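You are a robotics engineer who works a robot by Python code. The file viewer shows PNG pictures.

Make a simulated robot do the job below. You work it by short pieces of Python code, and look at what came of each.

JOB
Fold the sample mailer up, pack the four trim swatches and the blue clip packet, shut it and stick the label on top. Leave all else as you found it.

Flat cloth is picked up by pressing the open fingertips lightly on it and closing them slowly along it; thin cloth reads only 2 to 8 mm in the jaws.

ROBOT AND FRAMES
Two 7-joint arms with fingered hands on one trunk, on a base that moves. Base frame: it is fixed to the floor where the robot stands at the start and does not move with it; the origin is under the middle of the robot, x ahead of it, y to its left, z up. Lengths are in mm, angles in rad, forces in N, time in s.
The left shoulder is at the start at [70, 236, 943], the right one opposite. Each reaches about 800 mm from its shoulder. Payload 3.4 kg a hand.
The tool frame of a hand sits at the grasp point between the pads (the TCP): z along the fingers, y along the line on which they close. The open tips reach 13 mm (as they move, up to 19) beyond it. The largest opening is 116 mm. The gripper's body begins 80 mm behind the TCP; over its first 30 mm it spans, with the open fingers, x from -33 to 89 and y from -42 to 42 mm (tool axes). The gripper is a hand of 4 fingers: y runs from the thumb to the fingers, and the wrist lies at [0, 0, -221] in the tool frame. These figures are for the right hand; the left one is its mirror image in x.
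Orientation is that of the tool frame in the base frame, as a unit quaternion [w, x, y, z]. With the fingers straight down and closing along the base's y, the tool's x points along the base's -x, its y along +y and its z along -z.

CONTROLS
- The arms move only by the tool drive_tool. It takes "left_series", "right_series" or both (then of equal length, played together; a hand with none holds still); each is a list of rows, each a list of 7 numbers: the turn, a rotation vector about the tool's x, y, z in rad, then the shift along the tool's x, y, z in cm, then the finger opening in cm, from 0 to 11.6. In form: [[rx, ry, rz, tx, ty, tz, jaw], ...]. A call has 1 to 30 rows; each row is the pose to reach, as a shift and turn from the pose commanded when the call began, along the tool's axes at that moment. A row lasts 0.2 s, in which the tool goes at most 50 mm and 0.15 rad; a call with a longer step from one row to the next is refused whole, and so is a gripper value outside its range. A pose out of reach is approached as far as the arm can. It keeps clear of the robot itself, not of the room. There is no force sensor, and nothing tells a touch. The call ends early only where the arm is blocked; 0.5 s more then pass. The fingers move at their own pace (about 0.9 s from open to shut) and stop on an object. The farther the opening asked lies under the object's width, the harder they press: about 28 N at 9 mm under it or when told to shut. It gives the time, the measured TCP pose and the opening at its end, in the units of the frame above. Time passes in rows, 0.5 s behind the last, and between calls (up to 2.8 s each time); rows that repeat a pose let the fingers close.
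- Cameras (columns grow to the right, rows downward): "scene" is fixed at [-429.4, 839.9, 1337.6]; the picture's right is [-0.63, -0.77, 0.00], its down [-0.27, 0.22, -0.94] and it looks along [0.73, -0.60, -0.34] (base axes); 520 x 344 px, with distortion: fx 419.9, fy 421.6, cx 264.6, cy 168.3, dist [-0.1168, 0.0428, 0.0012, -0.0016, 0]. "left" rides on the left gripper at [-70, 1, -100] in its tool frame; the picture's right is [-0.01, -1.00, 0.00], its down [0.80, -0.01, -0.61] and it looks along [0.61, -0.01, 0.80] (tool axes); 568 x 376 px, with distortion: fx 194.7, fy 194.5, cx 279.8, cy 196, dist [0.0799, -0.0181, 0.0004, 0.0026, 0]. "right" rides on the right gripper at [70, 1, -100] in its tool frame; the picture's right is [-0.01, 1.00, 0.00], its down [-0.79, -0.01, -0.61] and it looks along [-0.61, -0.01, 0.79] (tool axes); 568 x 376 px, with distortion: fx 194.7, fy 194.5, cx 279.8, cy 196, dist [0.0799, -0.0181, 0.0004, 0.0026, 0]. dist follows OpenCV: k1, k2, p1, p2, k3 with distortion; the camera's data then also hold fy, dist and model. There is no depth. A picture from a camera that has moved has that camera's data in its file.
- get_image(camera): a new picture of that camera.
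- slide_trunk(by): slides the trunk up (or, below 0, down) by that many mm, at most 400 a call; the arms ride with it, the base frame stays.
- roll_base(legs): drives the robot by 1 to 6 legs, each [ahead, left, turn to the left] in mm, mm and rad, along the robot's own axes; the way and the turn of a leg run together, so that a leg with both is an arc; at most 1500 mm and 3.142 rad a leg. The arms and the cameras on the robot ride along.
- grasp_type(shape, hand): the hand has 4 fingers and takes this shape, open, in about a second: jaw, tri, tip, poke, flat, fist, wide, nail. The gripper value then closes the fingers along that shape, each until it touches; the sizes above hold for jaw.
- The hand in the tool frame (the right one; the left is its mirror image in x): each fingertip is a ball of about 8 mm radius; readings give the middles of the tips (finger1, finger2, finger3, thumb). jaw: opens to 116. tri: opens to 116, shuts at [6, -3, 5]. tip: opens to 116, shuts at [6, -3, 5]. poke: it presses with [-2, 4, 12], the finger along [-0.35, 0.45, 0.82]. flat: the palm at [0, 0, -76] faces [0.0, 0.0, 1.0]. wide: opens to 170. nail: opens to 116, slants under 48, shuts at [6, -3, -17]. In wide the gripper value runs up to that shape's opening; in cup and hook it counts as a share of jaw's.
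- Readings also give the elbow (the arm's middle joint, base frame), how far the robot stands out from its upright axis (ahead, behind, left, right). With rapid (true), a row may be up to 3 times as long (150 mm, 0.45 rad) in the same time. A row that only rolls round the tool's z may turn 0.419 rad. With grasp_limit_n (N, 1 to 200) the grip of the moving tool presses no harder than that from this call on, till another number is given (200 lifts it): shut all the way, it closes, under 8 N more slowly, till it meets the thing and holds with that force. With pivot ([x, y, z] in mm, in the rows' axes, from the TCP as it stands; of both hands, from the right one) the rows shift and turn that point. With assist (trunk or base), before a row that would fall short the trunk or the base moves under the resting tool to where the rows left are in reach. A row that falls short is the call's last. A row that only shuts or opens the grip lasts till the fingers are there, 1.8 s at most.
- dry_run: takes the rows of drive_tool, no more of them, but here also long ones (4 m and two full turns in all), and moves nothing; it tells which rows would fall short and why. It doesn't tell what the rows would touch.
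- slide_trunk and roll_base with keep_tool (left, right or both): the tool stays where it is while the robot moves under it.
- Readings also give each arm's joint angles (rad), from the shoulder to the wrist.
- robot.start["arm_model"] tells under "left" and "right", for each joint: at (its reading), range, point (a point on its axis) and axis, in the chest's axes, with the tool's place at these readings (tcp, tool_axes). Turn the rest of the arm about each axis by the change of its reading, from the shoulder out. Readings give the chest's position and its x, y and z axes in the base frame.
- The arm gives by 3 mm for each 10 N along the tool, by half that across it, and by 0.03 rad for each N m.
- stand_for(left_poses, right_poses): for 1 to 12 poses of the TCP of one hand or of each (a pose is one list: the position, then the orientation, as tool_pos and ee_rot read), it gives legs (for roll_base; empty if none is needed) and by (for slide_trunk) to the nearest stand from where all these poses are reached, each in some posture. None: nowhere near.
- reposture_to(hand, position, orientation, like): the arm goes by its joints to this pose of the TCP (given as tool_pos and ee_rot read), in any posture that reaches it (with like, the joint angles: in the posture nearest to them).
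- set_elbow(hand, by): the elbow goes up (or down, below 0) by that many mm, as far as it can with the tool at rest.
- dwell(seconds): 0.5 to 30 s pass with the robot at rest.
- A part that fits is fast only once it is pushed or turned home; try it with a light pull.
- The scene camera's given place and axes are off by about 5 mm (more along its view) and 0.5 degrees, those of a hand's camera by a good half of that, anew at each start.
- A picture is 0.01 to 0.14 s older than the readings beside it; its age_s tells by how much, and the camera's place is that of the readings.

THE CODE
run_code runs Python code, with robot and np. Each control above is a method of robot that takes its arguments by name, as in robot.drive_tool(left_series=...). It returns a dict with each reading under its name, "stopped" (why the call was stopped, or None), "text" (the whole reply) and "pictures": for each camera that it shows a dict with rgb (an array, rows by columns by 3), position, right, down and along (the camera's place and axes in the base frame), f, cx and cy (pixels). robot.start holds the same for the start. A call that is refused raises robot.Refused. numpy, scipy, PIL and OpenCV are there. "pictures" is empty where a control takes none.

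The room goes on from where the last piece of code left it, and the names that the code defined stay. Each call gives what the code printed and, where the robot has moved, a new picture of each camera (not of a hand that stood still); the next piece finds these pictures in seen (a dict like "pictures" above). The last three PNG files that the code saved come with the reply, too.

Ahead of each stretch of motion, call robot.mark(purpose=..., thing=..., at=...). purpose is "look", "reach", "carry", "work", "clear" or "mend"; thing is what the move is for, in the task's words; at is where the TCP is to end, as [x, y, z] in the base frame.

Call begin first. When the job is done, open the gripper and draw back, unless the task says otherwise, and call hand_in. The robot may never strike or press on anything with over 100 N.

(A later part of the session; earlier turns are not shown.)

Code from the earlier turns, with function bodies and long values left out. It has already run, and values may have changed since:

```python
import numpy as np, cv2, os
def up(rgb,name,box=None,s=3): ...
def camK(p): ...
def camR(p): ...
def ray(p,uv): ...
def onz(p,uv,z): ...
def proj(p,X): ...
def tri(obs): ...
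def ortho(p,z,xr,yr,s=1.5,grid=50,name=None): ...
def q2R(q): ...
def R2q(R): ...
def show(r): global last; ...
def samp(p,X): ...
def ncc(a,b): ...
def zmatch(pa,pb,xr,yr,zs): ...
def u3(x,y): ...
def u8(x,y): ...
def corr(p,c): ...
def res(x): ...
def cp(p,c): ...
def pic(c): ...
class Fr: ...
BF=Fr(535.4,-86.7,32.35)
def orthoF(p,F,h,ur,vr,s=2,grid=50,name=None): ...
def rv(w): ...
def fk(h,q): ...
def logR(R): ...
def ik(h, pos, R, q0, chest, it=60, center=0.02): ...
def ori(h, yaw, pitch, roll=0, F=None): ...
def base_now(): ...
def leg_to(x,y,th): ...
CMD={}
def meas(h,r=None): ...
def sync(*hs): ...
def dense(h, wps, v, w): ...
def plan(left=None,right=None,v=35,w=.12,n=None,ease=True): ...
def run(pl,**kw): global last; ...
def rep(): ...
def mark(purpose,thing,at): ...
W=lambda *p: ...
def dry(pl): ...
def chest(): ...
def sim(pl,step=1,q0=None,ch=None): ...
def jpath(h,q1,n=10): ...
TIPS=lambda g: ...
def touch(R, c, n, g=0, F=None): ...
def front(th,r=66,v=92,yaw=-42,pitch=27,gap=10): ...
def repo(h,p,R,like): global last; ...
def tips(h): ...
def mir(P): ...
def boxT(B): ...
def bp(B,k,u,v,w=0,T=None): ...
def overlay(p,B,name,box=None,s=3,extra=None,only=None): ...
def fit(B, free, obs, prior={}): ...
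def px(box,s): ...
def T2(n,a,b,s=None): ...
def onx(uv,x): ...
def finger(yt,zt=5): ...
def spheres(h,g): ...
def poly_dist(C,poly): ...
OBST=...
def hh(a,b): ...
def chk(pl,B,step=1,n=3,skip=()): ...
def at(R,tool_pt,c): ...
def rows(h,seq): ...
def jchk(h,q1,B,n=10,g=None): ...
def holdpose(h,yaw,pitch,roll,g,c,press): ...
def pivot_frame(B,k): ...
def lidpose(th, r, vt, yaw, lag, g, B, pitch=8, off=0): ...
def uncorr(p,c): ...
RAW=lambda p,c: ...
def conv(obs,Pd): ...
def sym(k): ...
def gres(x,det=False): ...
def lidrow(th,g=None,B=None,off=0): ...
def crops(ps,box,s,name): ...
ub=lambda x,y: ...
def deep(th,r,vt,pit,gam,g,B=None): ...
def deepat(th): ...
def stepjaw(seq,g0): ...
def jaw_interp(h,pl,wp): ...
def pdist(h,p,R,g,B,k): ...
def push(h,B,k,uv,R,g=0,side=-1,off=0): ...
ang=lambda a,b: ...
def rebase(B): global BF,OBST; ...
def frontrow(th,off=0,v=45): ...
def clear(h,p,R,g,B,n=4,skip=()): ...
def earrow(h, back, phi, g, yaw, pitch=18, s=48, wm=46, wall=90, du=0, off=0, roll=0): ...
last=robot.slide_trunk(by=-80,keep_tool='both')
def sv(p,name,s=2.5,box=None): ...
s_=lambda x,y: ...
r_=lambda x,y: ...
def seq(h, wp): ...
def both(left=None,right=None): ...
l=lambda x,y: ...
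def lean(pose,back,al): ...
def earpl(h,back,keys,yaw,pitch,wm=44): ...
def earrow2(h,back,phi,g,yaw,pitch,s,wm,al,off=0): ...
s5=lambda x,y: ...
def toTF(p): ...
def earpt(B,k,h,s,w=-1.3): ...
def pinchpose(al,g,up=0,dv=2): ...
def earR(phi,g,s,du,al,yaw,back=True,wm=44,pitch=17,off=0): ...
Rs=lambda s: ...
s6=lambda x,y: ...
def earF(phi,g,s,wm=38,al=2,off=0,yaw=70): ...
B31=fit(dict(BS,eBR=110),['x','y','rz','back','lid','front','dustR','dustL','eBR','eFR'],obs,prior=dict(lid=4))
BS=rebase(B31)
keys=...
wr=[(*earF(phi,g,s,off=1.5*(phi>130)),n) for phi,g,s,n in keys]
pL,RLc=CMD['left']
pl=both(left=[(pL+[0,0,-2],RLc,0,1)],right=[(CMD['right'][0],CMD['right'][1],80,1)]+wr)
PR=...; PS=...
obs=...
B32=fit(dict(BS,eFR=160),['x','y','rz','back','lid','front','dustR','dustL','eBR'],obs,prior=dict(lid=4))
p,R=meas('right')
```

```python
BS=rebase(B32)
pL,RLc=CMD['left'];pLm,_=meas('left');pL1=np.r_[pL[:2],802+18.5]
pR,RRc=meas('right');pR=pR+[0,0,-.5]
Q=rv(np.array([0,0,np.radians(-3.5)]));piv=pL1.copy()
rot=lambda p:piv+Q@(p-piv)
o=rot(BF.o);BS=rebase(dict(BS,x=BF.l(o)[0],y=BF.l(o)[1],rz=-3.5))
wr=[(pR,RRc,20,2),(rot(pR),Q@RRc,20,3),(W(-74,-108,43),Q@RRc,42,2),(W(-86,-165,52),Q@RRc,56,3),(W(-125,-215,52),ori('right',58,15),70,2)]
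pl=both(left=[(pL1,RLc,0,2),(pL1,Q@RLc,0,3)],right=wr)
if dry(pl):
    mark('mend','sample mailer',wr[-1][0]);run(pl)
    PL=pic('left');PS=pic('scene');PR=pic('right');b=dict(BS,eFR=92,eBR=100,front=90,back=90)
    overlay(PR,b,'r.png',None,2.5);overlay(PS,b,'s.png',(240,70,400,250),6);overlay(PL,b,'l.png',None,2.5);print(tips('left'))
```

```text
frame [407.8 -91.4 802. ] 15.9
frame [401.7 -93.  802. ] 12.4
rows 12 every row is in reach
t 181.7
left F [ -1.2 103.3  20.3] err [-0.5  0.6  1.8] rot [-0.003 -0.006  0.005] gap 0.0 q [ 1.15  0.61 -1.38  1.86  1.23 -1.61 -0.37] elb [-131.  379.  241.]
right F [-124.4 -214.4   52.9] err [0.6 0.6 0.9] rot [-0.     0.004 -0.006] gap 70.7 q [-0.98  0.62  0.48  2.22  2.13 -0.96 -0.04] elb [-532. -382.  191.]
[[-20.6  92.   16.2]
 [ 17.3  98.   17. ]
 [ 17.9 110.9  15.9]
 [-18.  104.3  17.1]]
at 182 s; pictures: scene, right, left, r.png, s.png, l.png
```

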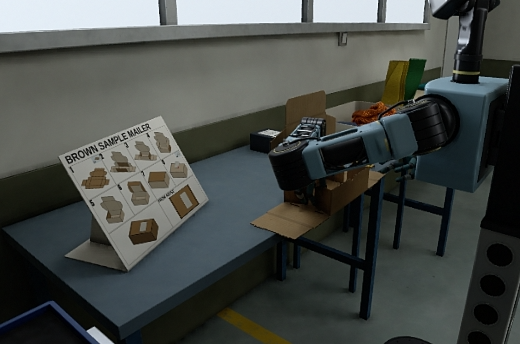

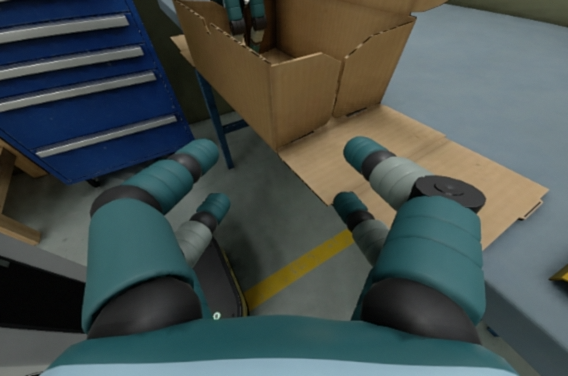

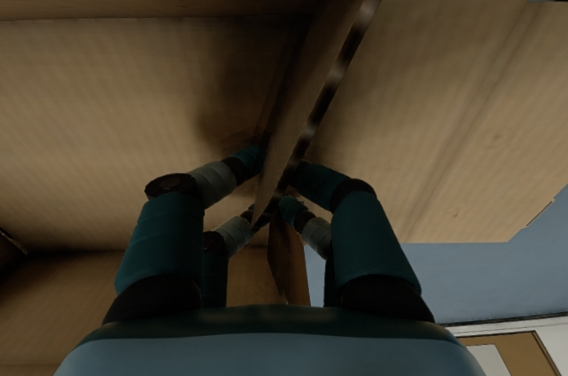

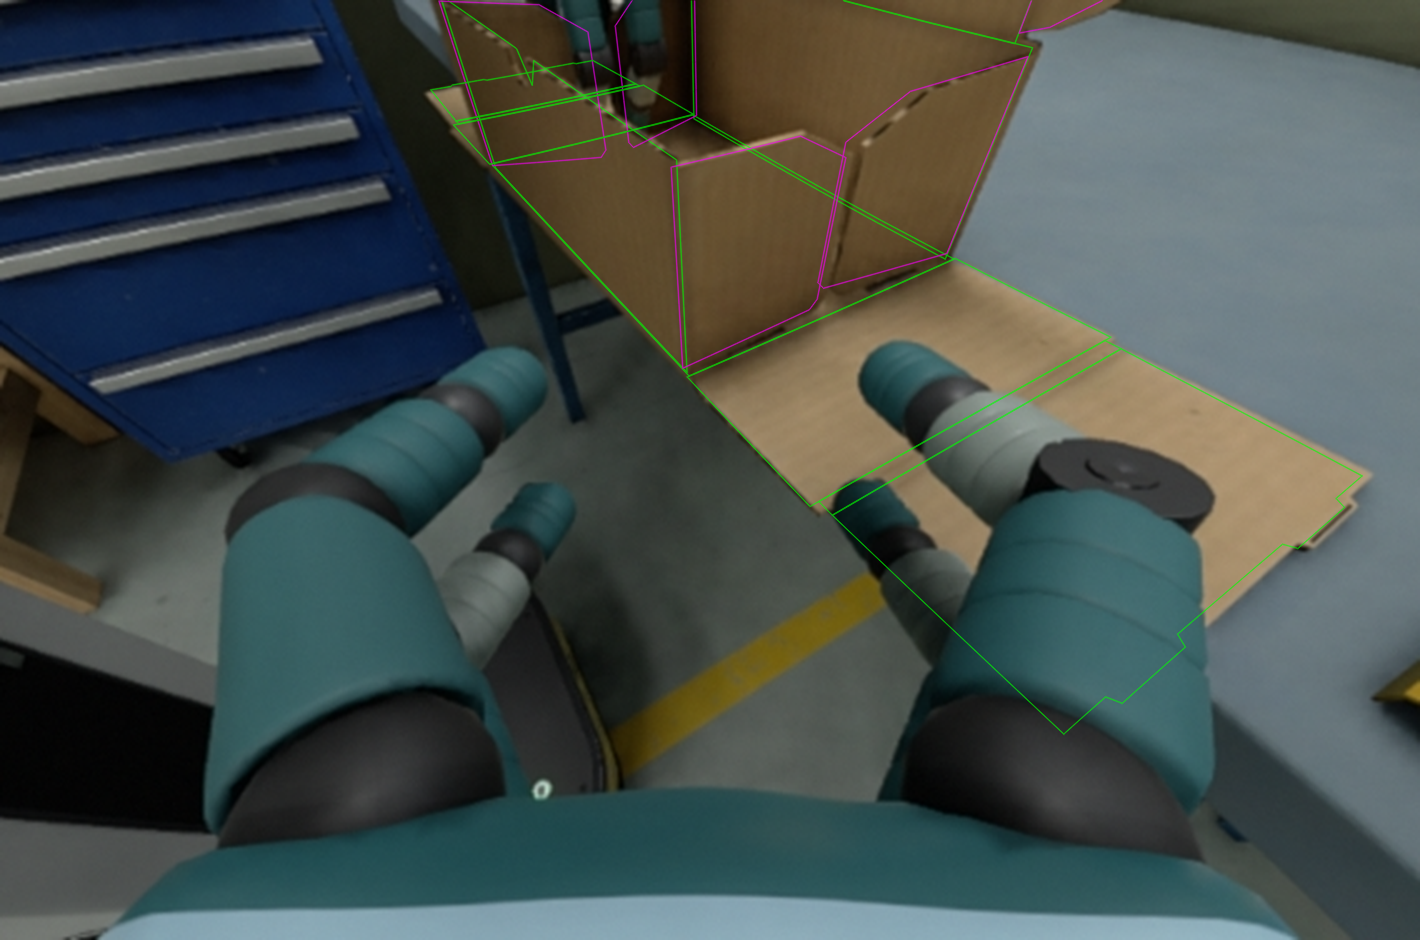

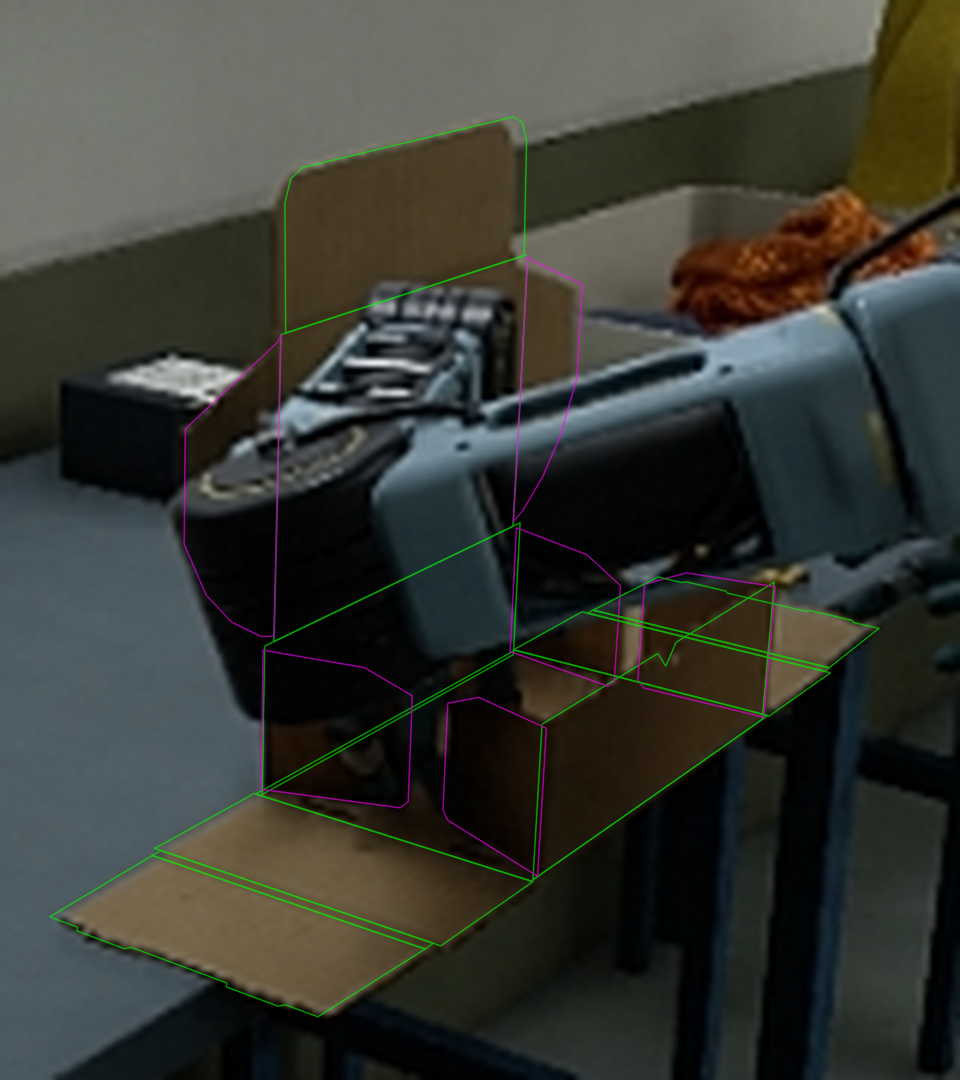

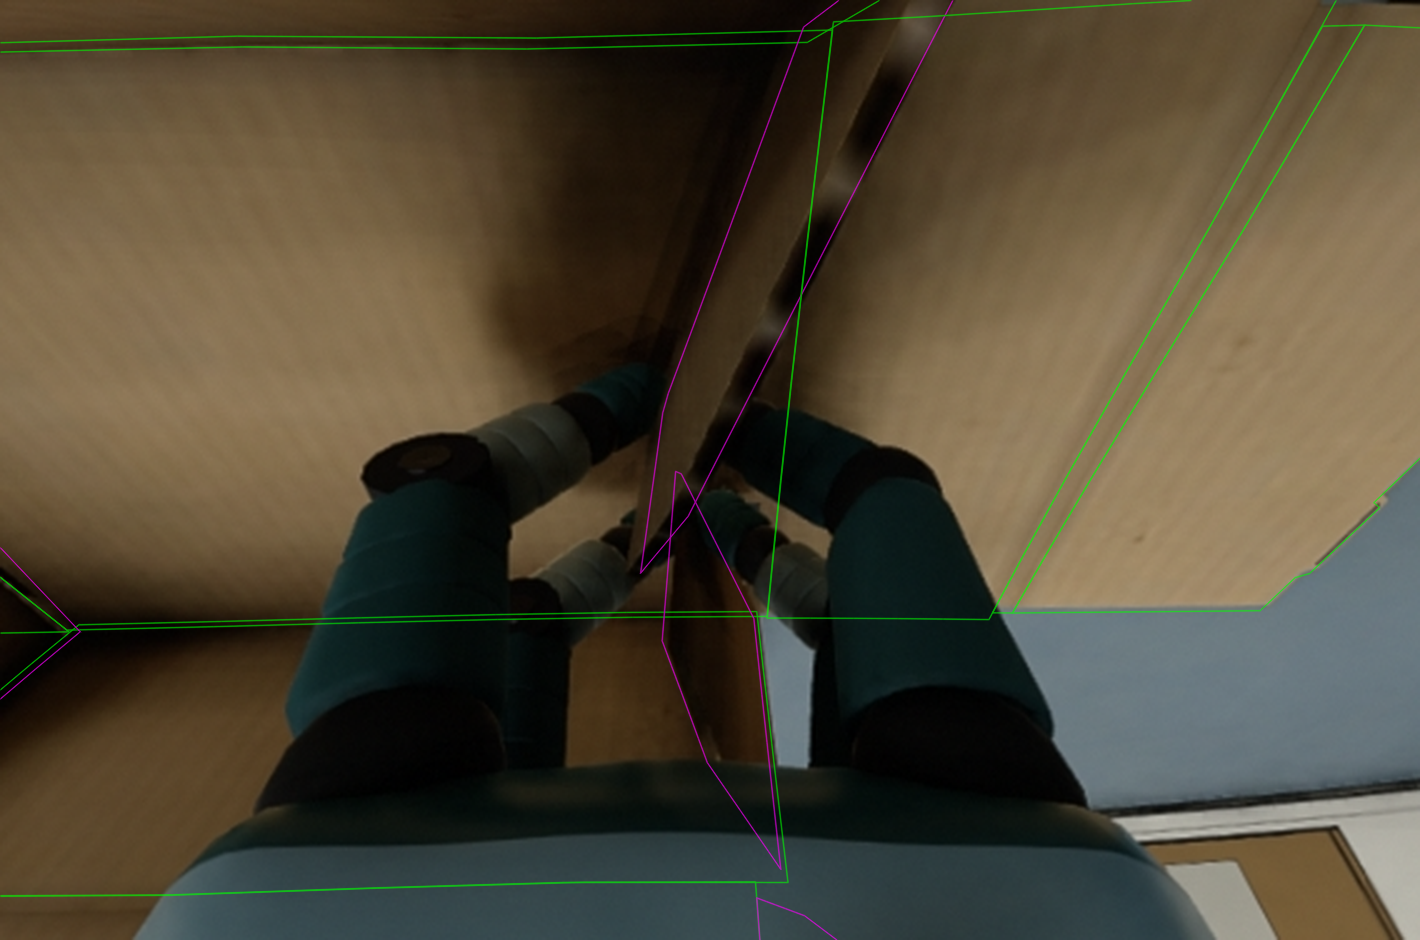

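```python
sv(PR,'r2.png',7,(255,0,440,165))
obs=[(PR,('front',-163,-127,-1.3),r_(680,160)),(PR,('sideR',-83,-131,0),r_(690,376)),(PR,('front',-153,0,-1.3),r_(526,86)),(PR,('inL',-76,302,0),r_(426,94)),(PR,('base',82,127,0),r_(697,117)),(PR,('sideR',-83,-214,0),r_(821,513)),(PR,('inR',76,-302,0),r_(1371,474)),(PR,('sideR',83,-214,0),r_(1114,337)),
(PR,('eBR',146,-205,-1.3),r_(864,145)),(PR,('eBR',158,-180,-1.3),r_(927,91)),(PR,('back',164,-127,-1.3),r_(1040,43)),(PR,('eFR',-158,-180,-1.3),r_(804,132)),(PR,('eFR',-146,-205,-1.3),r_(851,153)),(PR,('sideR',83,-131,0),r_(955,258)),
(PS,('inL',76,302,0),s6(57,920)),(PS,('inL',-76,302,0),s6(332,1014)),(PS,('tuck',400,108,0),s6(281,184)),(PS,('tuck',400,-108,0),s6(508,126)),(PS,('dustR',293,-194,0),s6(576,290))]
B33=fit(b,['x','y','rz','back','lid','front','dustR','eBR','eFR'],obs,prior=dict(lid=4))
BS=rebase(B33);overlay(PR,BS,'r.png',(255,0,440,165),7);print(toTF(BF.o),BF.l(chest()[:3]));rep()
print(BF.l(onz(PR,r_(1212,700),801.5)),BF.l(onz(PR,r_(1400,860),801.5)),OBST['table'][0][:2],OBST['gold'][0])
```

```text
{'x': -0.3, 'y': -1.8, 'rz': 0.7, 'back': 89.1, 'lid': -0.2, 'front': 89.0, 'dustR': -1.4, 'eBR': 95.6, 'eFR': 93.2} res [1.6 1.2 0.8 1.1 1.5 1.8 0.6 0.6 0.2 0.3 1.  1.1 0.7 1.2 0.3 0.5 1.7 1.3 1.2]
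frame [401.8 -94.8 802. ] 13.1
[  30.9 -102.7    0. ] [-427.74232648   26.62158761  329.6       ]
t 181.7
left F [  0.5 105.1  20.3] err [-0.5  0.6  1.8] rot [-0.003 -0.006  0.005] gap 0.0 q [ 1.15  0.61 -1.38  1.86  1.23 -1.61 -0.37] elb [-126.  382.  241.]
right F [-126.8 -211.    52.9] err [0.6 0.6 0.9] rot [-0.     0.004 -0.006] gap 70.7 q [-0.98  0.62  0.48  2.22  2.13 -0.96 -0.04] elb [-536. -373.  191.]
[ -38.73521385 -314.23689358   -0.5       ] [ -40.71586569 -352.13767183   -0.5       ] [array([ -4.09643618, 775.9347462 ]), array([ -48.63670861, -510.41247136])] [array([ 132.30222679, -350.62134378]), array([ 130.11779167, -374.68850488]), array([ -10.50899754, -360.26261988]), array([  -8.32456241, -336.19545878])]
at 182 s; pictures: r2.png, r.png
```

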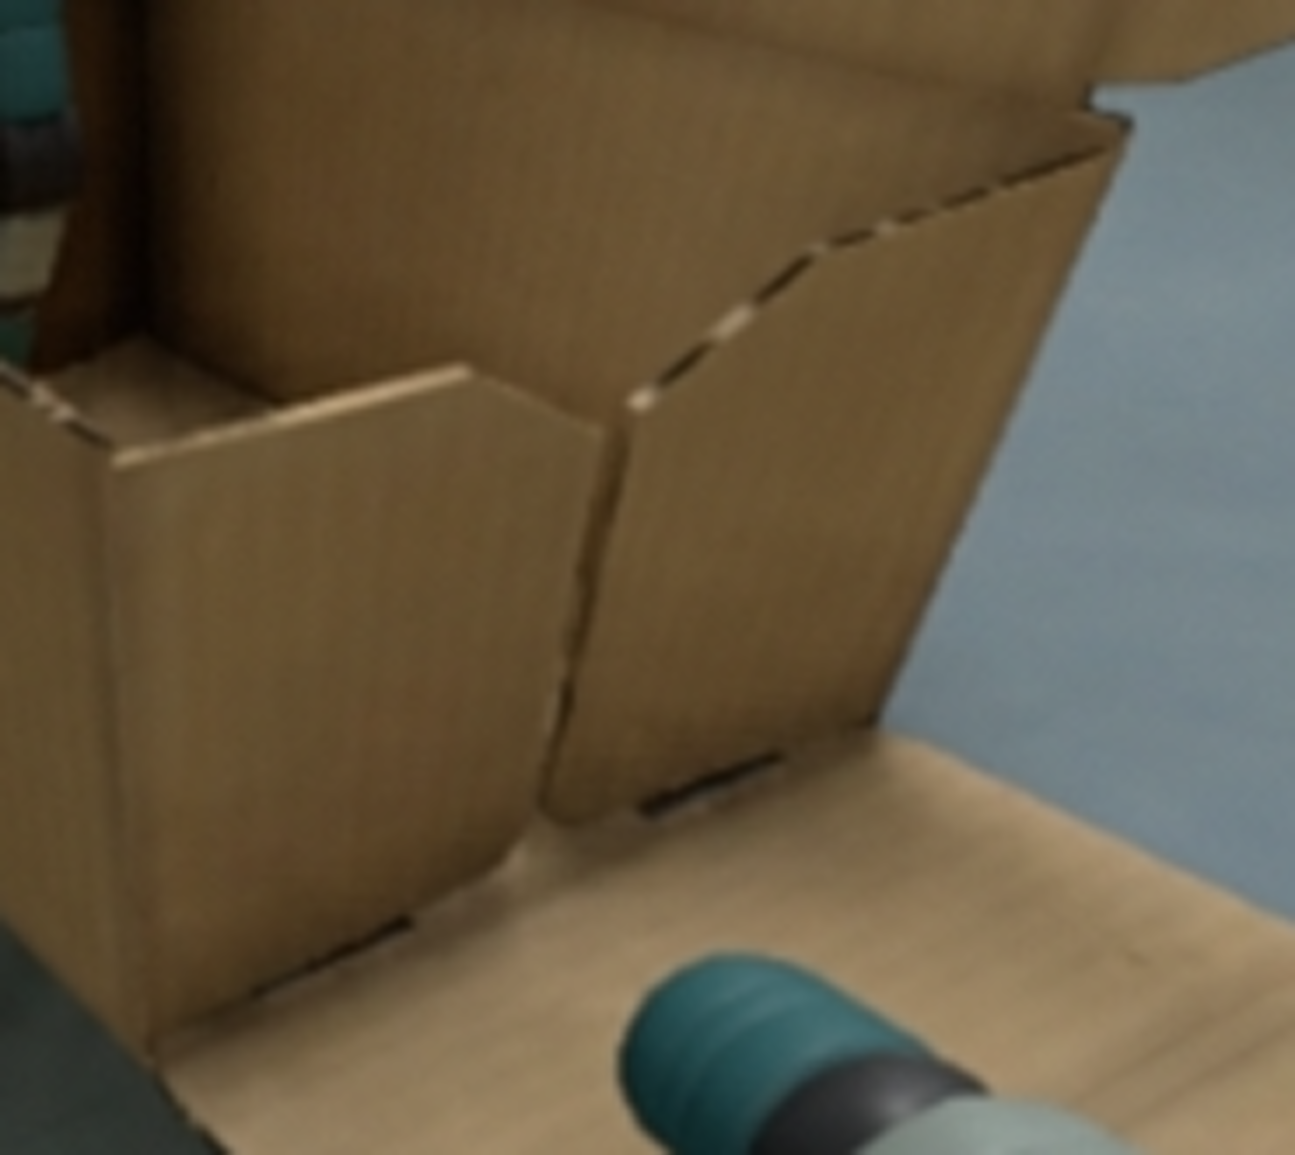

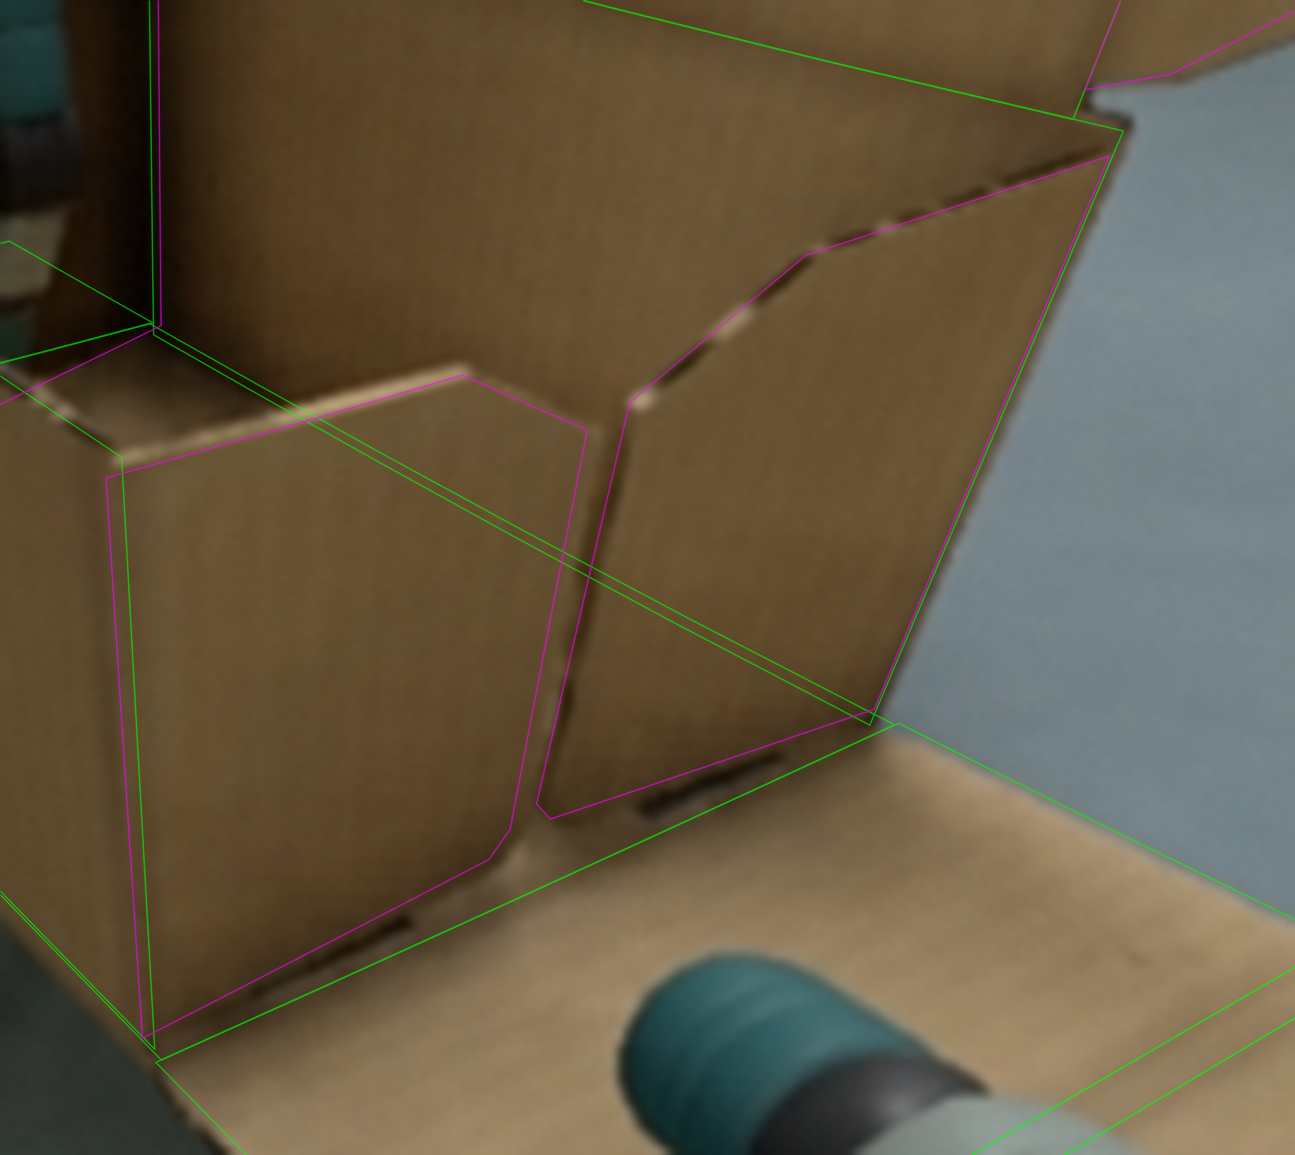

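```python
def sidepose(h,th,psi,beta,uc,rB=52,rho=45,offB=0,offA=0,yaw=0):
    # pair B on the outer wall, pair A on the inner wall's panel; beta: 0 fingers from the front, 90 in the plane of the fold
    sg=1 if h=='left' else -1;S='L' if sg>0 else 'R'
    b=dict(BS,x=0,y=0,rz=0);b['side'+S]=th;b['top'+S]=psi/2;b['in'+S]=psi/2;T=boxT(b)
    Bc=bp(b,'side'+S,uc,sg*(131+rB),-10.6-offB,T);Ac=bp(b,'in'+S,uc,sg*(221+rho),-10.6-offA,T)
    e=Ac-Bc;g=np.linalg.norm(e)-16;e/=np.linalg.norm(e);U=np.array([1.,0,0])
    m=np.cross(U,e)*sg      # toward the panel
    be=np.radians(beta);z=np.cos(be)*U+np.sin(be)*m;c=np.cos(be)*m-np.sin(be)*U
    if yaw:
        Q=rv(m*np.radians(yaw)*-sg);z=Q@z;c=Q@c
    x=c if h=='right' else -c;R=np.c_[x,np.cross(z,x),z]
    p=(Ac+Bc)/2-19*c-5*z
    return (BF.w(p),BF.R@R,max(round(g,1),0)),b
SK=[(0,0,-8,-102,dict(offB=14,offA=14,yaw=12)),(0,0,-6,-62,dict(offB=7,offA=7,yaw=6)),(0,0,-4,-61,dict(yaw=5)),(15,0,0,-60,dict(yaw=3)),(30,0,8,-58,{}),(50,0,25,-55,{}),(70,0,48,-48,{}),(90,0,68,-32,{}),
(90,30,80,-24,dict(rho=48)),(90,60,88,-19,dict(rho=50)),(90,90,90,-19,dict(rho=50,rB=50)),(90,120,90,-19,dict(rho=50,rB=47)),(90,150,90,-19,dict(rho=48,rB=42)),(90,168,90,-19,dict(rho=46,rB=39)),(90,180,90,-19,dict(rho=46,rB=37))]
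q=np.array(last['right_joint angles']);SP=[];pp=CMD['right']
for th,psi,be,uc,kw in SK:
    (p,R,g),b=sidepose('right',th,psi,be,uc,**kw);SP.append(((p,R,g),b))
    d=logR(R@pp[1].T)
    for s in(.25,.5,.75,1): q,e,a,Pj=ik('right',pp[0]+(p-pp[0])*s,rv(d*s)@pp[1],q,chest(),it=25,center=.005)
    print(th,psi,BF.l(p).round(0),g,'rot',np.linalg.norm(d).round(2),clear('right',p,R,g,b,4),'hh',hh((*CMD['left'],0),(p,R,g))[0],q.round(2),round(e),np.linalg.norm(Pj[5]-Pj[1]).round());pp=(p,R)
```

```text
0 0 [-109. -226.  -40.] 67.0 rot 0.8 [(19, 'inR', 'tipc+'), (27, 'sideR', 'tipc-'), (41, 'topR', 'tipc-'), (45, 'table', 'tipc+')] hh 258 [-0.9  -0.22  0.32  2.06  2.   -0.7  -0.5 ] 0 348.0
0 0 [ -69. -225.  -34.] 67.0 rot 0.11 [(4, 'inR', 'disc+'), (4, 'sideR', 'disc-'), (9, 'table', 'tipc+'), (26, 'topR', 'tipc-')] hh 244 [-0.82 -0.2   0.22  2.04  2.09 -0.51 -0.6 ] 0 352.0
0 0 [ -67. -225.  -27.] 67.0 rot 0.04 [(-2, 'inR', 'disc+'), (-2, 'sideR', 'disc-'), (9, 'table', 'tipc+'), (24, 'topR', 'tipc-')] hh 241 [-0.82 -0.21  0.21  2.04  2.16 -0.52 -0.67] 0 353.0
15 0 [ -65. -229.   -2.] 67.0 rot 0.27 [(-1, 'inR', 'disc+'), (-1, 'sideR', 'disc-'), (9, 'table', 'tipb+'), (24, 'topR', 'tipc-')] hh 238 [-0.83 -0.26  0.22  2.09  2.19 -0.52 -0.97] 0 341.0
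30 0 [ -60. -226.   23.] 67.0 rot 0.3 [(0, 'inR', 'tipc+'), (0, 'sideR', 'tipc-'), (7, 'table', 'tipb-'), (24, 'topR', 'tipc-')] hh 233 [-0.79 -0.28  0.24  2.06  2.29 -0.65 -1.32] 0 347.0
50 0 [ -52. -213.   54.] 67.0 rot 0.46 [(0, 'inR', 'tipc+'), (0, 'sideR', 'tipc-'), (5, 'table', 'disb-'), (24, 'topR', 'tipc-')] hh 222 [-0.67 -0.16  0.32  1.99  2.24 -0.91 -1.51] 0 363.0
70 0 [ -37. -187.   80.] 67.0 rot 0.53 [(0, 'inR', 'tipc+'), (0, 'sideR', 'tipc-'), (7, 'table', 'knub-'), (23, 'eFR', 'tipc-')] hh 206 [-0.46  0.06  0.35  1.91  2.09 -1.19 -1.52] 0 380.0
90 0 [ -16. -152.   94.] 67.0 rot 0.49 [(0, 'inR', 'tipc+'), (0, 'sideR', 'tipc-'), (7, 'eFR', 'tipc-'), (24, 'topR', 'tipc-')] hh 188 [-0.22  0.34  0.22  1.88  1.91 -1.32 -1.41] 0 387.0
90 30 [  -6. -135.   98.] 72.2 rot 0.38 [(0, 'inR', 'tipc+'), (0, 'sideR', 'tipc-'), (7, 'eFR', 'tipc-'), (17, 'eBR', 'tipb-')] hh 169 [ 0.01  0.58  0.02  1.88  1.8  -1.37 -1.26] 0 387.0
90 60 [  -0. -119.   91.] 71.0 rot 0.35 [(0, 'inR', 'tipc+'), (0, 'sideR', 'tipc-'), (8, 'eFR', 'tipc-'), (11, 'eBR', 'tipb-')] hh 144 [ 0.32  0.77 -0.3   1.88  1.68 -1.41 -1.07] 0 387.0
90 90 [  -0. -111.   79.] 63.8 rot 0.31 [(0, 'inR', 'tipc+'), (0, 'sideR', 'tipc-'), (8, 'eFR', 'tipc-'), (10, 'eBR', 'tipb-')] hh 126 [ 0.61  0.84 -0.63  1.93  1.54 -1.44 -0.85] 0 377.0
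90 120 [   0. -110.   64.] 51.2 rot 0.29 [(0, 'inR', 'tipc+'), (0, 'sideR', 'tipc-'), (7, 'eFR', 'tipc-'), (10, 'eBR', 'tipb-')] hh 123 [ 0.9   0.83 -0.97  1.94  1.4  -1.52 -0.65] 0 374.0
90 150 [   0. -117.   51.] 32.5 rot 0.22 [(0, 'inR', 'tipc+'), (0, 'sideR', 'tipb-'), (8, 'eFR', 'tipc-'), (10, 'eBR', 'tipb-')] hh 120 [ 1.14  0.78 -1.27  1.92  1.35 -1.56 -0.53] 0 379.0
90 168 [  -0. -123.   46.] 19.0 rot 0.07 [(0, 'inR', 'tipc+'), (0, 'sideR', 'tipc-'), (6, 'eBR', 'tipb+'), (8, 'eFR', 'tipc-')] hh 124 [ 1.29  0.77 -1.44  1.91  1.38 -1.53 -0.49] 0 382.0
90 180 [   0. -128.   43.] 9.6 rot 0.05 [(-3, 'eBR', 'tipb+'), (-1, 'eFR', 'tipc+'), (0, 'inR', 'tipc+'), (0, 'sideR', 'tipc-')] hh 129 [ 1.37  0.76 -1.55  1.9   1.4  -1.51 -0.46] 0 384.0
at 182 s; pictures: none, as the robot has not moved
```

```python
sync('right');p0,R0=CMD['right'];d=logR(SP[0][0][1]@R0.T)
wr=[(W(-150,-220,28),rv(d*.35)@R0,67,2),(W(-138,-226,-22),rv(d*.7)@R0,67,2)]+[(*SP[i][0],n) for i,n in((0,2),(1,2),(2,1),(3,2),(4,3),(5,4),(6,4),(7,4))]
pL,RLc=CMD['left'];pLp=np.r_[pL[:2],802+12.]
pl=both(left=[(pL,RLc,0,4),(pLp,RLc,0,2)],right=wr)
chk({'right':pl['right'][:8]},BS,1,2)
if dry(pl):
    mark('work','sample mailer',wr[-1][0]);run(pl)
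    PL=pic('left');PS=pic('scene');PR=pic('right');b=SP[7][1]
    overlay(PR,b,'r.png',None,2.5);overlay(PS,b,'s.png',(240,70,400,250),6)
```

```text
r 0 [-138. -216.   40.] [(26, 'inR', 'tipb+'), (32, 'topR', 'tipb+')] hands 267
r 1 [-150. -220.   28.] [(37, 'inR', 'tipb+'), (45, 'topR', 'tipb+')] hands 272
r 2 [-144. -223.    3.] [(33, 'inR', 'tipc+'), (43, 'topR', 'tipc+')] hands 269
r 3 [-138. -226.  -22.] [(27, 'inR', 'tipc+'), (44, 'topR', 'tipc+')] hands 269
r 4 [-124. -226.  -31.] [(20, 'inR', 'tipc+'), (40, 'sideR', 'tipc-')] hands 263
r 5 [-109. -226.  -40.] [(19, 'inR', 'tipc+'), (27, 'sideR', 'tipc-')] hands 258
r 6 [ -89. -226.  -37.] [(10, 'inR', 'tipc+'), (11, 'sideR', 'tipc-')] hands 250
r 7 [ -69. -225.  -34.] [(4, 'inR', 'disc+'), (4, 'sideR', 'disc-')] hands 244
rows 26 right hand would fall short: row 11 (row 11: the arm would meet the robot's body; short by 12.0 mm and 0.122 rad; another posture of the arm reaches the last pose; with assist the robot looks for a place from which the rows are in reach)
at 182 s; pictures: scene
```

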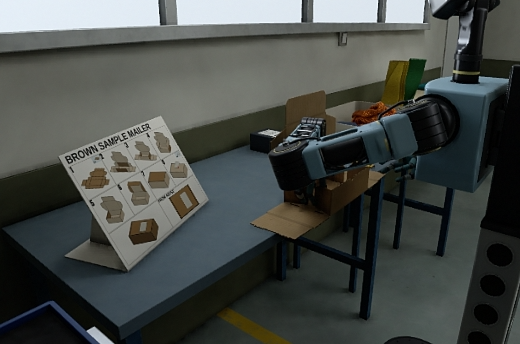

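```python
def mk(SK):
    out=[]
    for th,psi,be,uc,kw in SK:
        (p,R,g),b=sidepose('right',th,psi,be,uc,**kw);out.append(((p,R,g),b))
    return out
SK[:7]=[(0,0,-10,-104,dict(offB=14,offA=14,yaw=24)),(0,0,-8,-66,dict(offB=7,offA=7,yaw=18)),(0,0,-6,-65,dict(yaw=17)),(15,0,-4,-64,dict(yaw=17)),(30,0,6,-60,dict(yaw=16)),(50,0,25,-55,dict(yaw=9)),(70,0,48,-48,dict(yaw=3))]
SP=mk(SK)
for (p,R,g),b in SP[:8]:
    T=BF.l(TIPS(g)@R.T+p);print(BF.l(p).round(0),T[[0,3]].round(0).tolist(),clear('right',p,R,g,b,4))
d=logR(SP[0][0][1]@R0.T)
wr=[(W(-150,-220,28),rv(d*.35)@R0,67,2),(W(-138,-226,-22),rv(d*.7)@R0,67,2)]+[(*SP[i][0],n) for i,n in((0,2),(1,2),(2,1),(3,2),(4,3),(5,4),(6,4),(7,4))]
pl=both(left=[(pL,RLc,0,4),(pLp,RLc,0,2)],right=wr)
chk({'right':pl['right'][:8]},BS,1,2);dry(pl)
```

```text
[-112. -228.  -40.] [[-87.0, -262.0, -22.0], [-121.0, -187.0, -22.0]] [(16, 'inR', 'tipc+'), (36, 'sideR', 'tipc-'), (39, 'table', 'tipc+'), (40, 'topR', 'tipc+')]
[ -73. -227.  -33.] [[-53.0, -264.0, -15.0], [-79.0, -185.0, -15.0]] [(1, 'inR', 'midc+'), (5, 'table', 'tipc+'), (7, 'sideR', 'disc-'), (25, 'topR', 'tipc-')]
[ -72. -227.  -27.] [[-53.0, -264.0, -8.0], [-77.0, -185.0, -8.0]] [(-5, 'inR', 'midc+'), (0, 'sideR', 'tipc-'), (5, 'table', 'tipc+'), (22, 'topR', 'tipc-')]
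[ -70. -230.   -1.] [[-52.0, -262.0, 26.0], [-76.0, -185.0, 6.0]] [(-4, 'inR', 'midc+'), (0, 'sideR', 'disc-'), (6, 'table', 'tipb+'), (22, 'topR', 'tipc-')]
[ -63. -227.   23.] [[-49.0, -251.0, 60.0], [-71.0, -182.0, 20.0]] [(0, 'inR', 'tipc+'), (0, 'sideR', 'tipc-'), (19, 'table', 'tipb+'), (22, 'topR', 'tipc-')]
[ -52. -213.   54.] [[-49.0, -225.0, 98.0], [-61.0, -172.0, 35.0]] [(0, 'inR', 'tipc+'), (0, 'sideR', 'tipc-'), (6, 'table', 'tipb-'), (24, 'topR', 'tipc-')]
[ -37. -187.   80.] [[-46.0, -186.0, 125.0], [-50.0, -158.0, 47.0]] [(0, 'inR', 'tipc+'), (0, 'sideR', 'tipc-'), (10, 'table', 'knub-'), (23, 'eFR', 'tipc-')]
[ -16. -152.   94.] [[-32.0, -140.0, 136.0], [-32.0, -140.0, 53.0]] [(0, 'inR', 'tipc+'), (0, 'sideR', 'tipc-'), (7, 'eFR', 'tipc-'), (24, 'topR', 'tipc-')]
r 0 [-138. -216.   40.] [(25, 'inR', 'tipb+'), (31, 'topR', 'tipb+')] hands 268
r 1 [-150. -220.   28.] [(35, 'inR', 'tipb+'), (42, 'topR', 'tipb+')] hands 274
r 2 [-144. -223.    3.] [(29, 'inR', 'tipc+'), (38, 'topR', 'tipc+')] hands 272
r 3 [-138. -226.  -22.] [(22, 'inR', 'tipc+'), (37, 'topR', 'tipc+')] hands 273
r 4 [-125. -227.  -31.] [(16, 'inR', 'tipc+'), (36, 'topR', 'tipc+')] hands 268
r 5 [-112. -228.  -40.] [(16, 'inR', 'tipc+'), (36, 'sideR', 'tipc-')] hands 264
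r 6 [ -92. -227.  -37.] [(9, 'inR', 'disc+'), (17, 'sideR', 'tipc-')] hands 256
r 7 [ -73. -227.  -33.] [(1, 'inR', 'midc+'), (5, 'table', 'tipc+')] hands 249
rows 26 every row is in reach
at 182 s; pictures: scene
```

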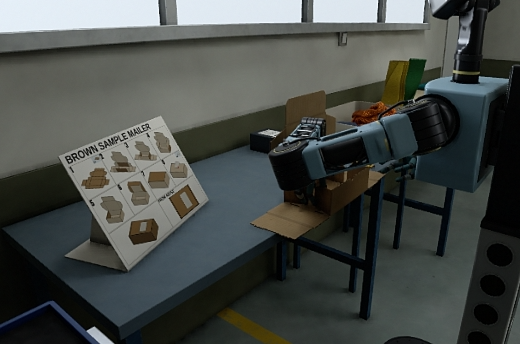

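```python
mark('work','sample mailer',wr[-1][0]);run(pl)
PL=pic('left');PS=pic('scene');PR=pic('right');b=SP[7][1]
overlay(PR,b,'r.png',None,2.5);overlay(PS,b,'s.png',(240,70,400,250),6)
```

```text
t 187.4
left F [  0.6 103.8  16.8] err [-0.4 -0.7  4.8] rot [-0.002 -0.012  0.005] gap 0.0 q [ 1.15  0.61 -1.38  1.86  1.22 -1.6  -0.36] elb [-124.  386.  237.]
right F [ -16.8 -155.6   94. ] err [-0.6 -3.5 -0.5] rot [-0.007  0.001  0.01 ] gap 66.0 q [-0.21  0.32  0.24  1.88  1.89 -1.35 -1.41] elb [-397. -303.   72.]
at 187 s; pictures: scene, right, left, r.png, s.png
```

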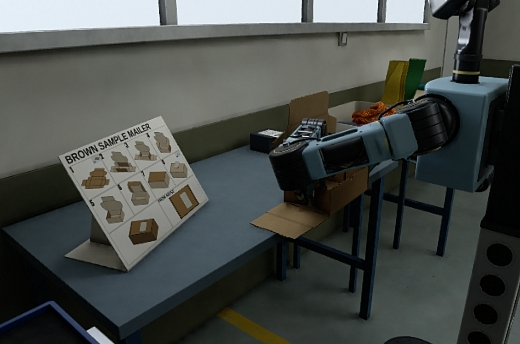

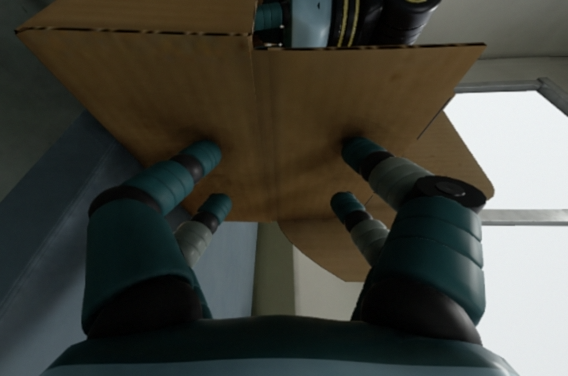

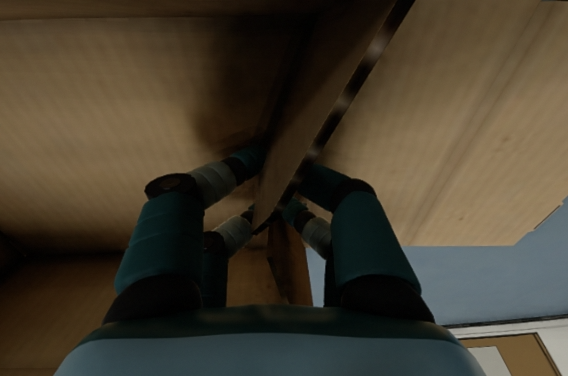

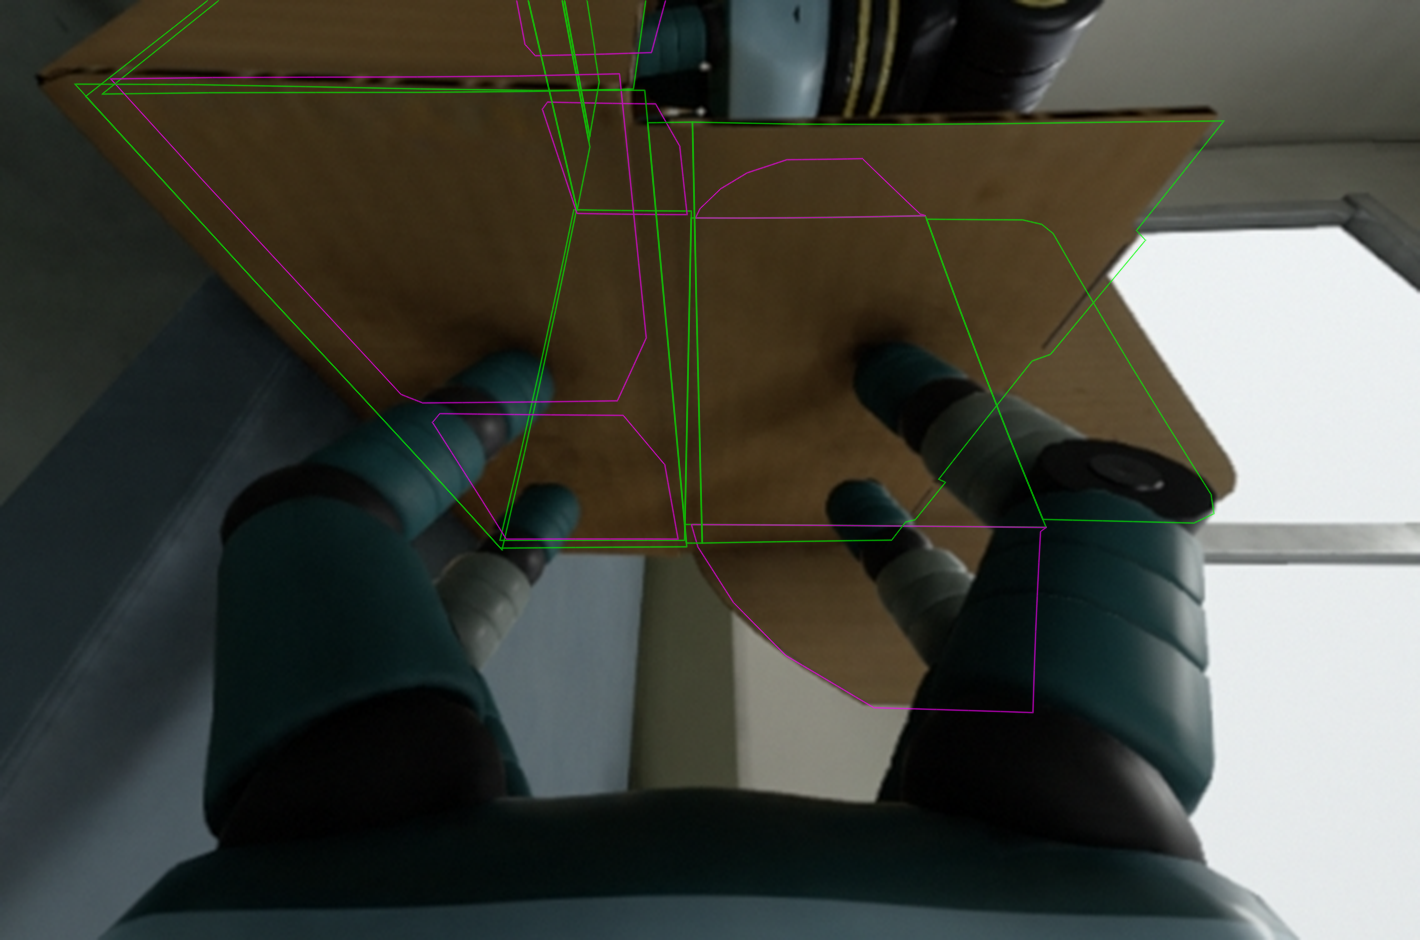

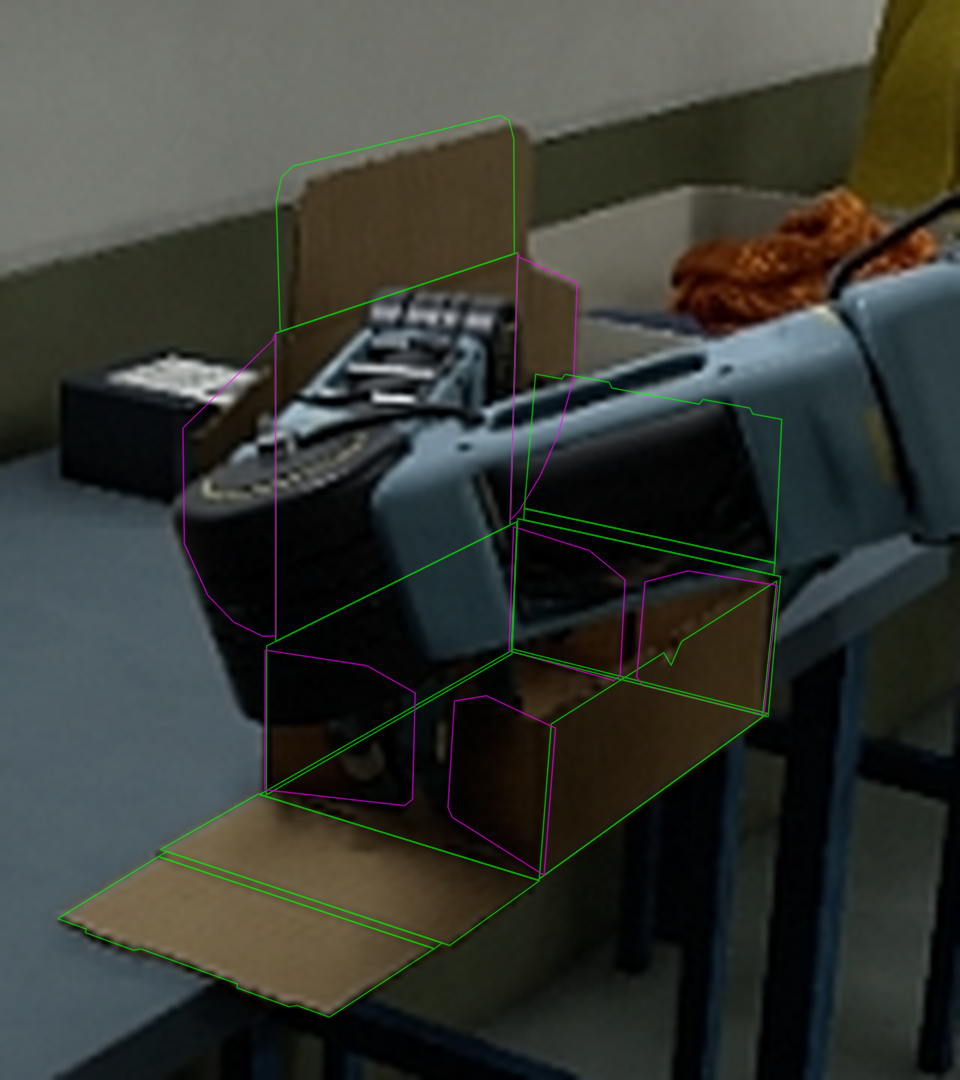

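```python
obs=[(PR,('sideR',-83,-131,-2.6),r_(40,84)),(PR,('sideR',-83,-214,-2.6),r_(633,92)),(PR,('topR',-79,-214,-2.6),r_(636,125)),(PR,('inR',-76,-302,-2.6),r_(1220,120)),(PR,('sideR',83,-214,-2.6),r_(692,556)),(PR,('inR',-28,-305,-2.6),r_(1046,349)),(PR,('dustR',236,-194,0),r_(866,704)),
(PS,('inL',76,302,0),s6(62,920)),(PS,('inL',-76,302,0),s6(337,1014)),(PS,('tuck',400,108,0),s6(303,184)),(PS,('tuck',400,-108,0),s6(527,128)),(PS,('dustR',293,-194,0),s6(578,292)),(PS,('dustL',293,194,0),s6(194,436))]
B34=fit(dict(b,back=90.5,front=90.5),['x','y','rz','rx','sideR','inR','lid','dustR'],obs,prior=dict(rx=.5))
overlay(PR,B34,'r.png',None,2.5);print(tips('right'))
```

```text
{'x': -2.4, 'y': 0.2, 'rz': 0.5, 'rx': 0.5, 'sideR': 89.9, 'inR': 3.6, 'lid': -0.1, 'dustR': -6.6} res [1.2 0.2 0.4 3.8 3.5 0.8 1.7 0.6 0.4 1.7 1.1 1.1 1.5]
[[ -32.1 -143.3  135.9]
 [   2.8 -157.6  135.6]
 [   3.1 -157.9   52.1]
 [ -32.6 -145.7   52.1]]
at 187 s; pictures: r.png
```

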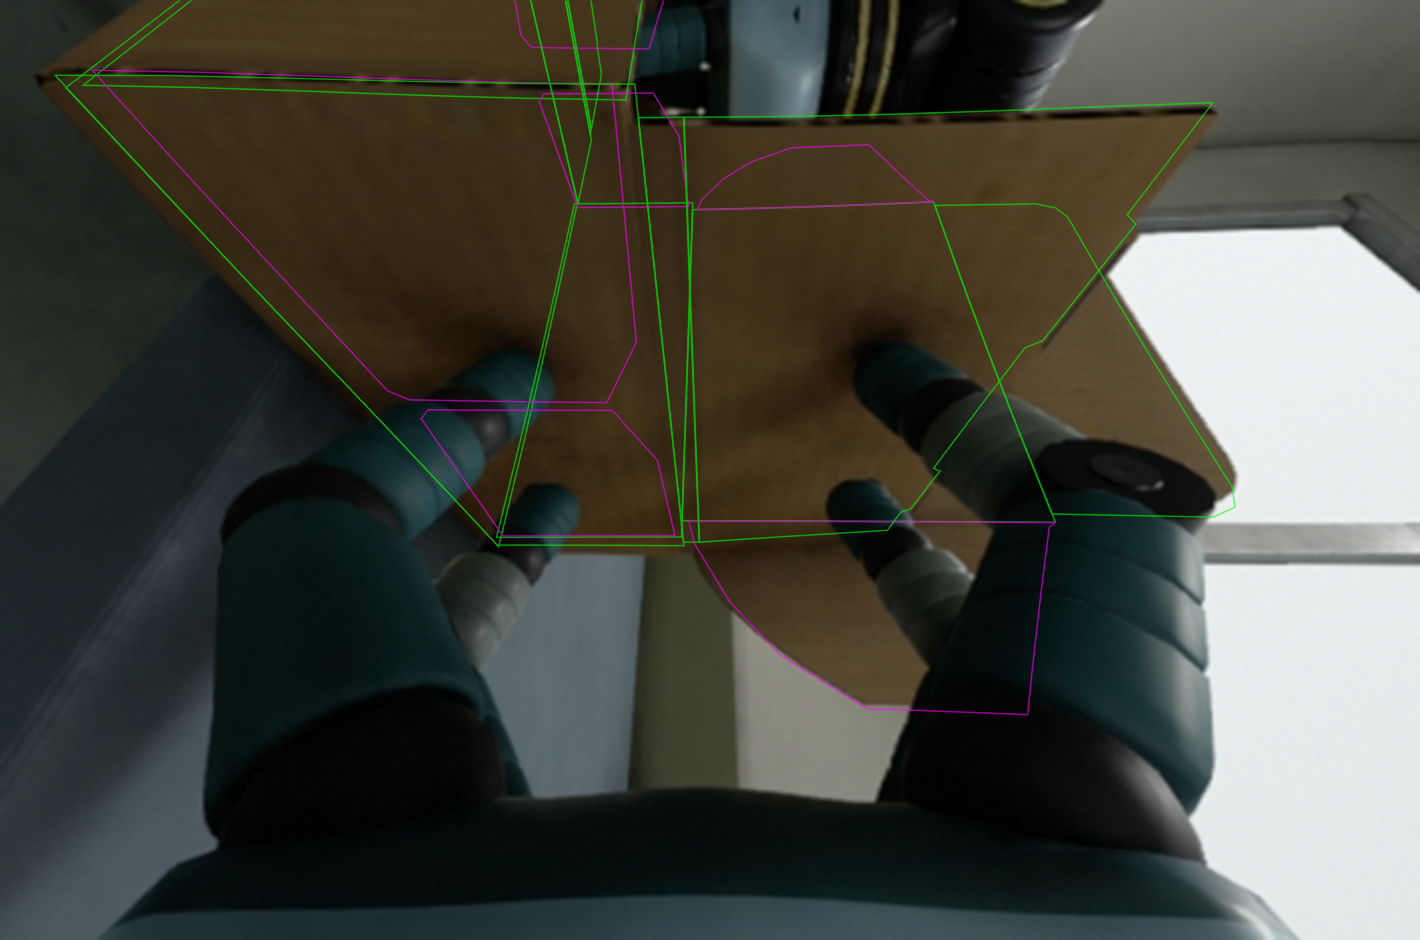

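```python
print(last['right_fingertips'])
BS.update(back=90,front=90,dustR=-6)
SK[11]=(90,125,90,-19,dict(rho=50,rB=47));SP=mk(SK)
def shf(P,dv,dw,du=-1.5): return (P[0]+BF.R@np.array([du,dv,dw]),P[1],P[2])
wr=[(*shf(SP[8][0],-.5,-.5),3),(*shf(SP[9][0],-1,-1),3),(*shf(SP[10][0],-1.5,-1.5),3),(*shf(SP[11][0],-1.5,-1.5),3)]
pLr=np.r_[pL[:2],802+16.5]
pl=both(left=[(pLp,RLc,0,4),(pLr,RLc,0,3)],right=wr)
if dry(pl):
    mark('work','sample mailer',wr[-1][0]);run(pl)
    PL=pic('left');PS=pic('scene');PR=pic('right');b=dict(SP[11][1],x=-1.5)
    overlay(PR,b,'r.png',None,2.5);overlay(PS,b,'s.png',(240,70,400,250),6);print(tips('right'))
```

```text
[[18.6, 42.0, 5.6], [-19.1, 41.6, 5.0], [-19.3, -41.9, 5.4], [18.4, -41.8, 3.7]]
rows 12 every row is in reach
t 190.4
left F [  0.1 104.2  19.1] err [-0.9 -0.2  2.6] rot [-0.003 -0.008  0.005] gap 0.0 q [ 1.15  0.61 -1.38  1.87  1.22 -1.61 -0.36] elb [-123.  386.  237.]
right F [  -2.9 -112.2   61.7] err [-1.4  0.1  1.3] rot [-0.006 -0.006  0.003] gap 43.7 q [ 0.67  0.63 -0.67  1.96  1.16 -1.79 -0.69] elb [-213. -364.  164.]
[[ -21.8  -83.1   66.2]
 [  15.7  -82.7   66.8]
 [  16.4 -137.2   49.8]
 [ -21.1 -138.7   49.3]]
at 191 s; pictures: scene, right, r.png, s.png
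```

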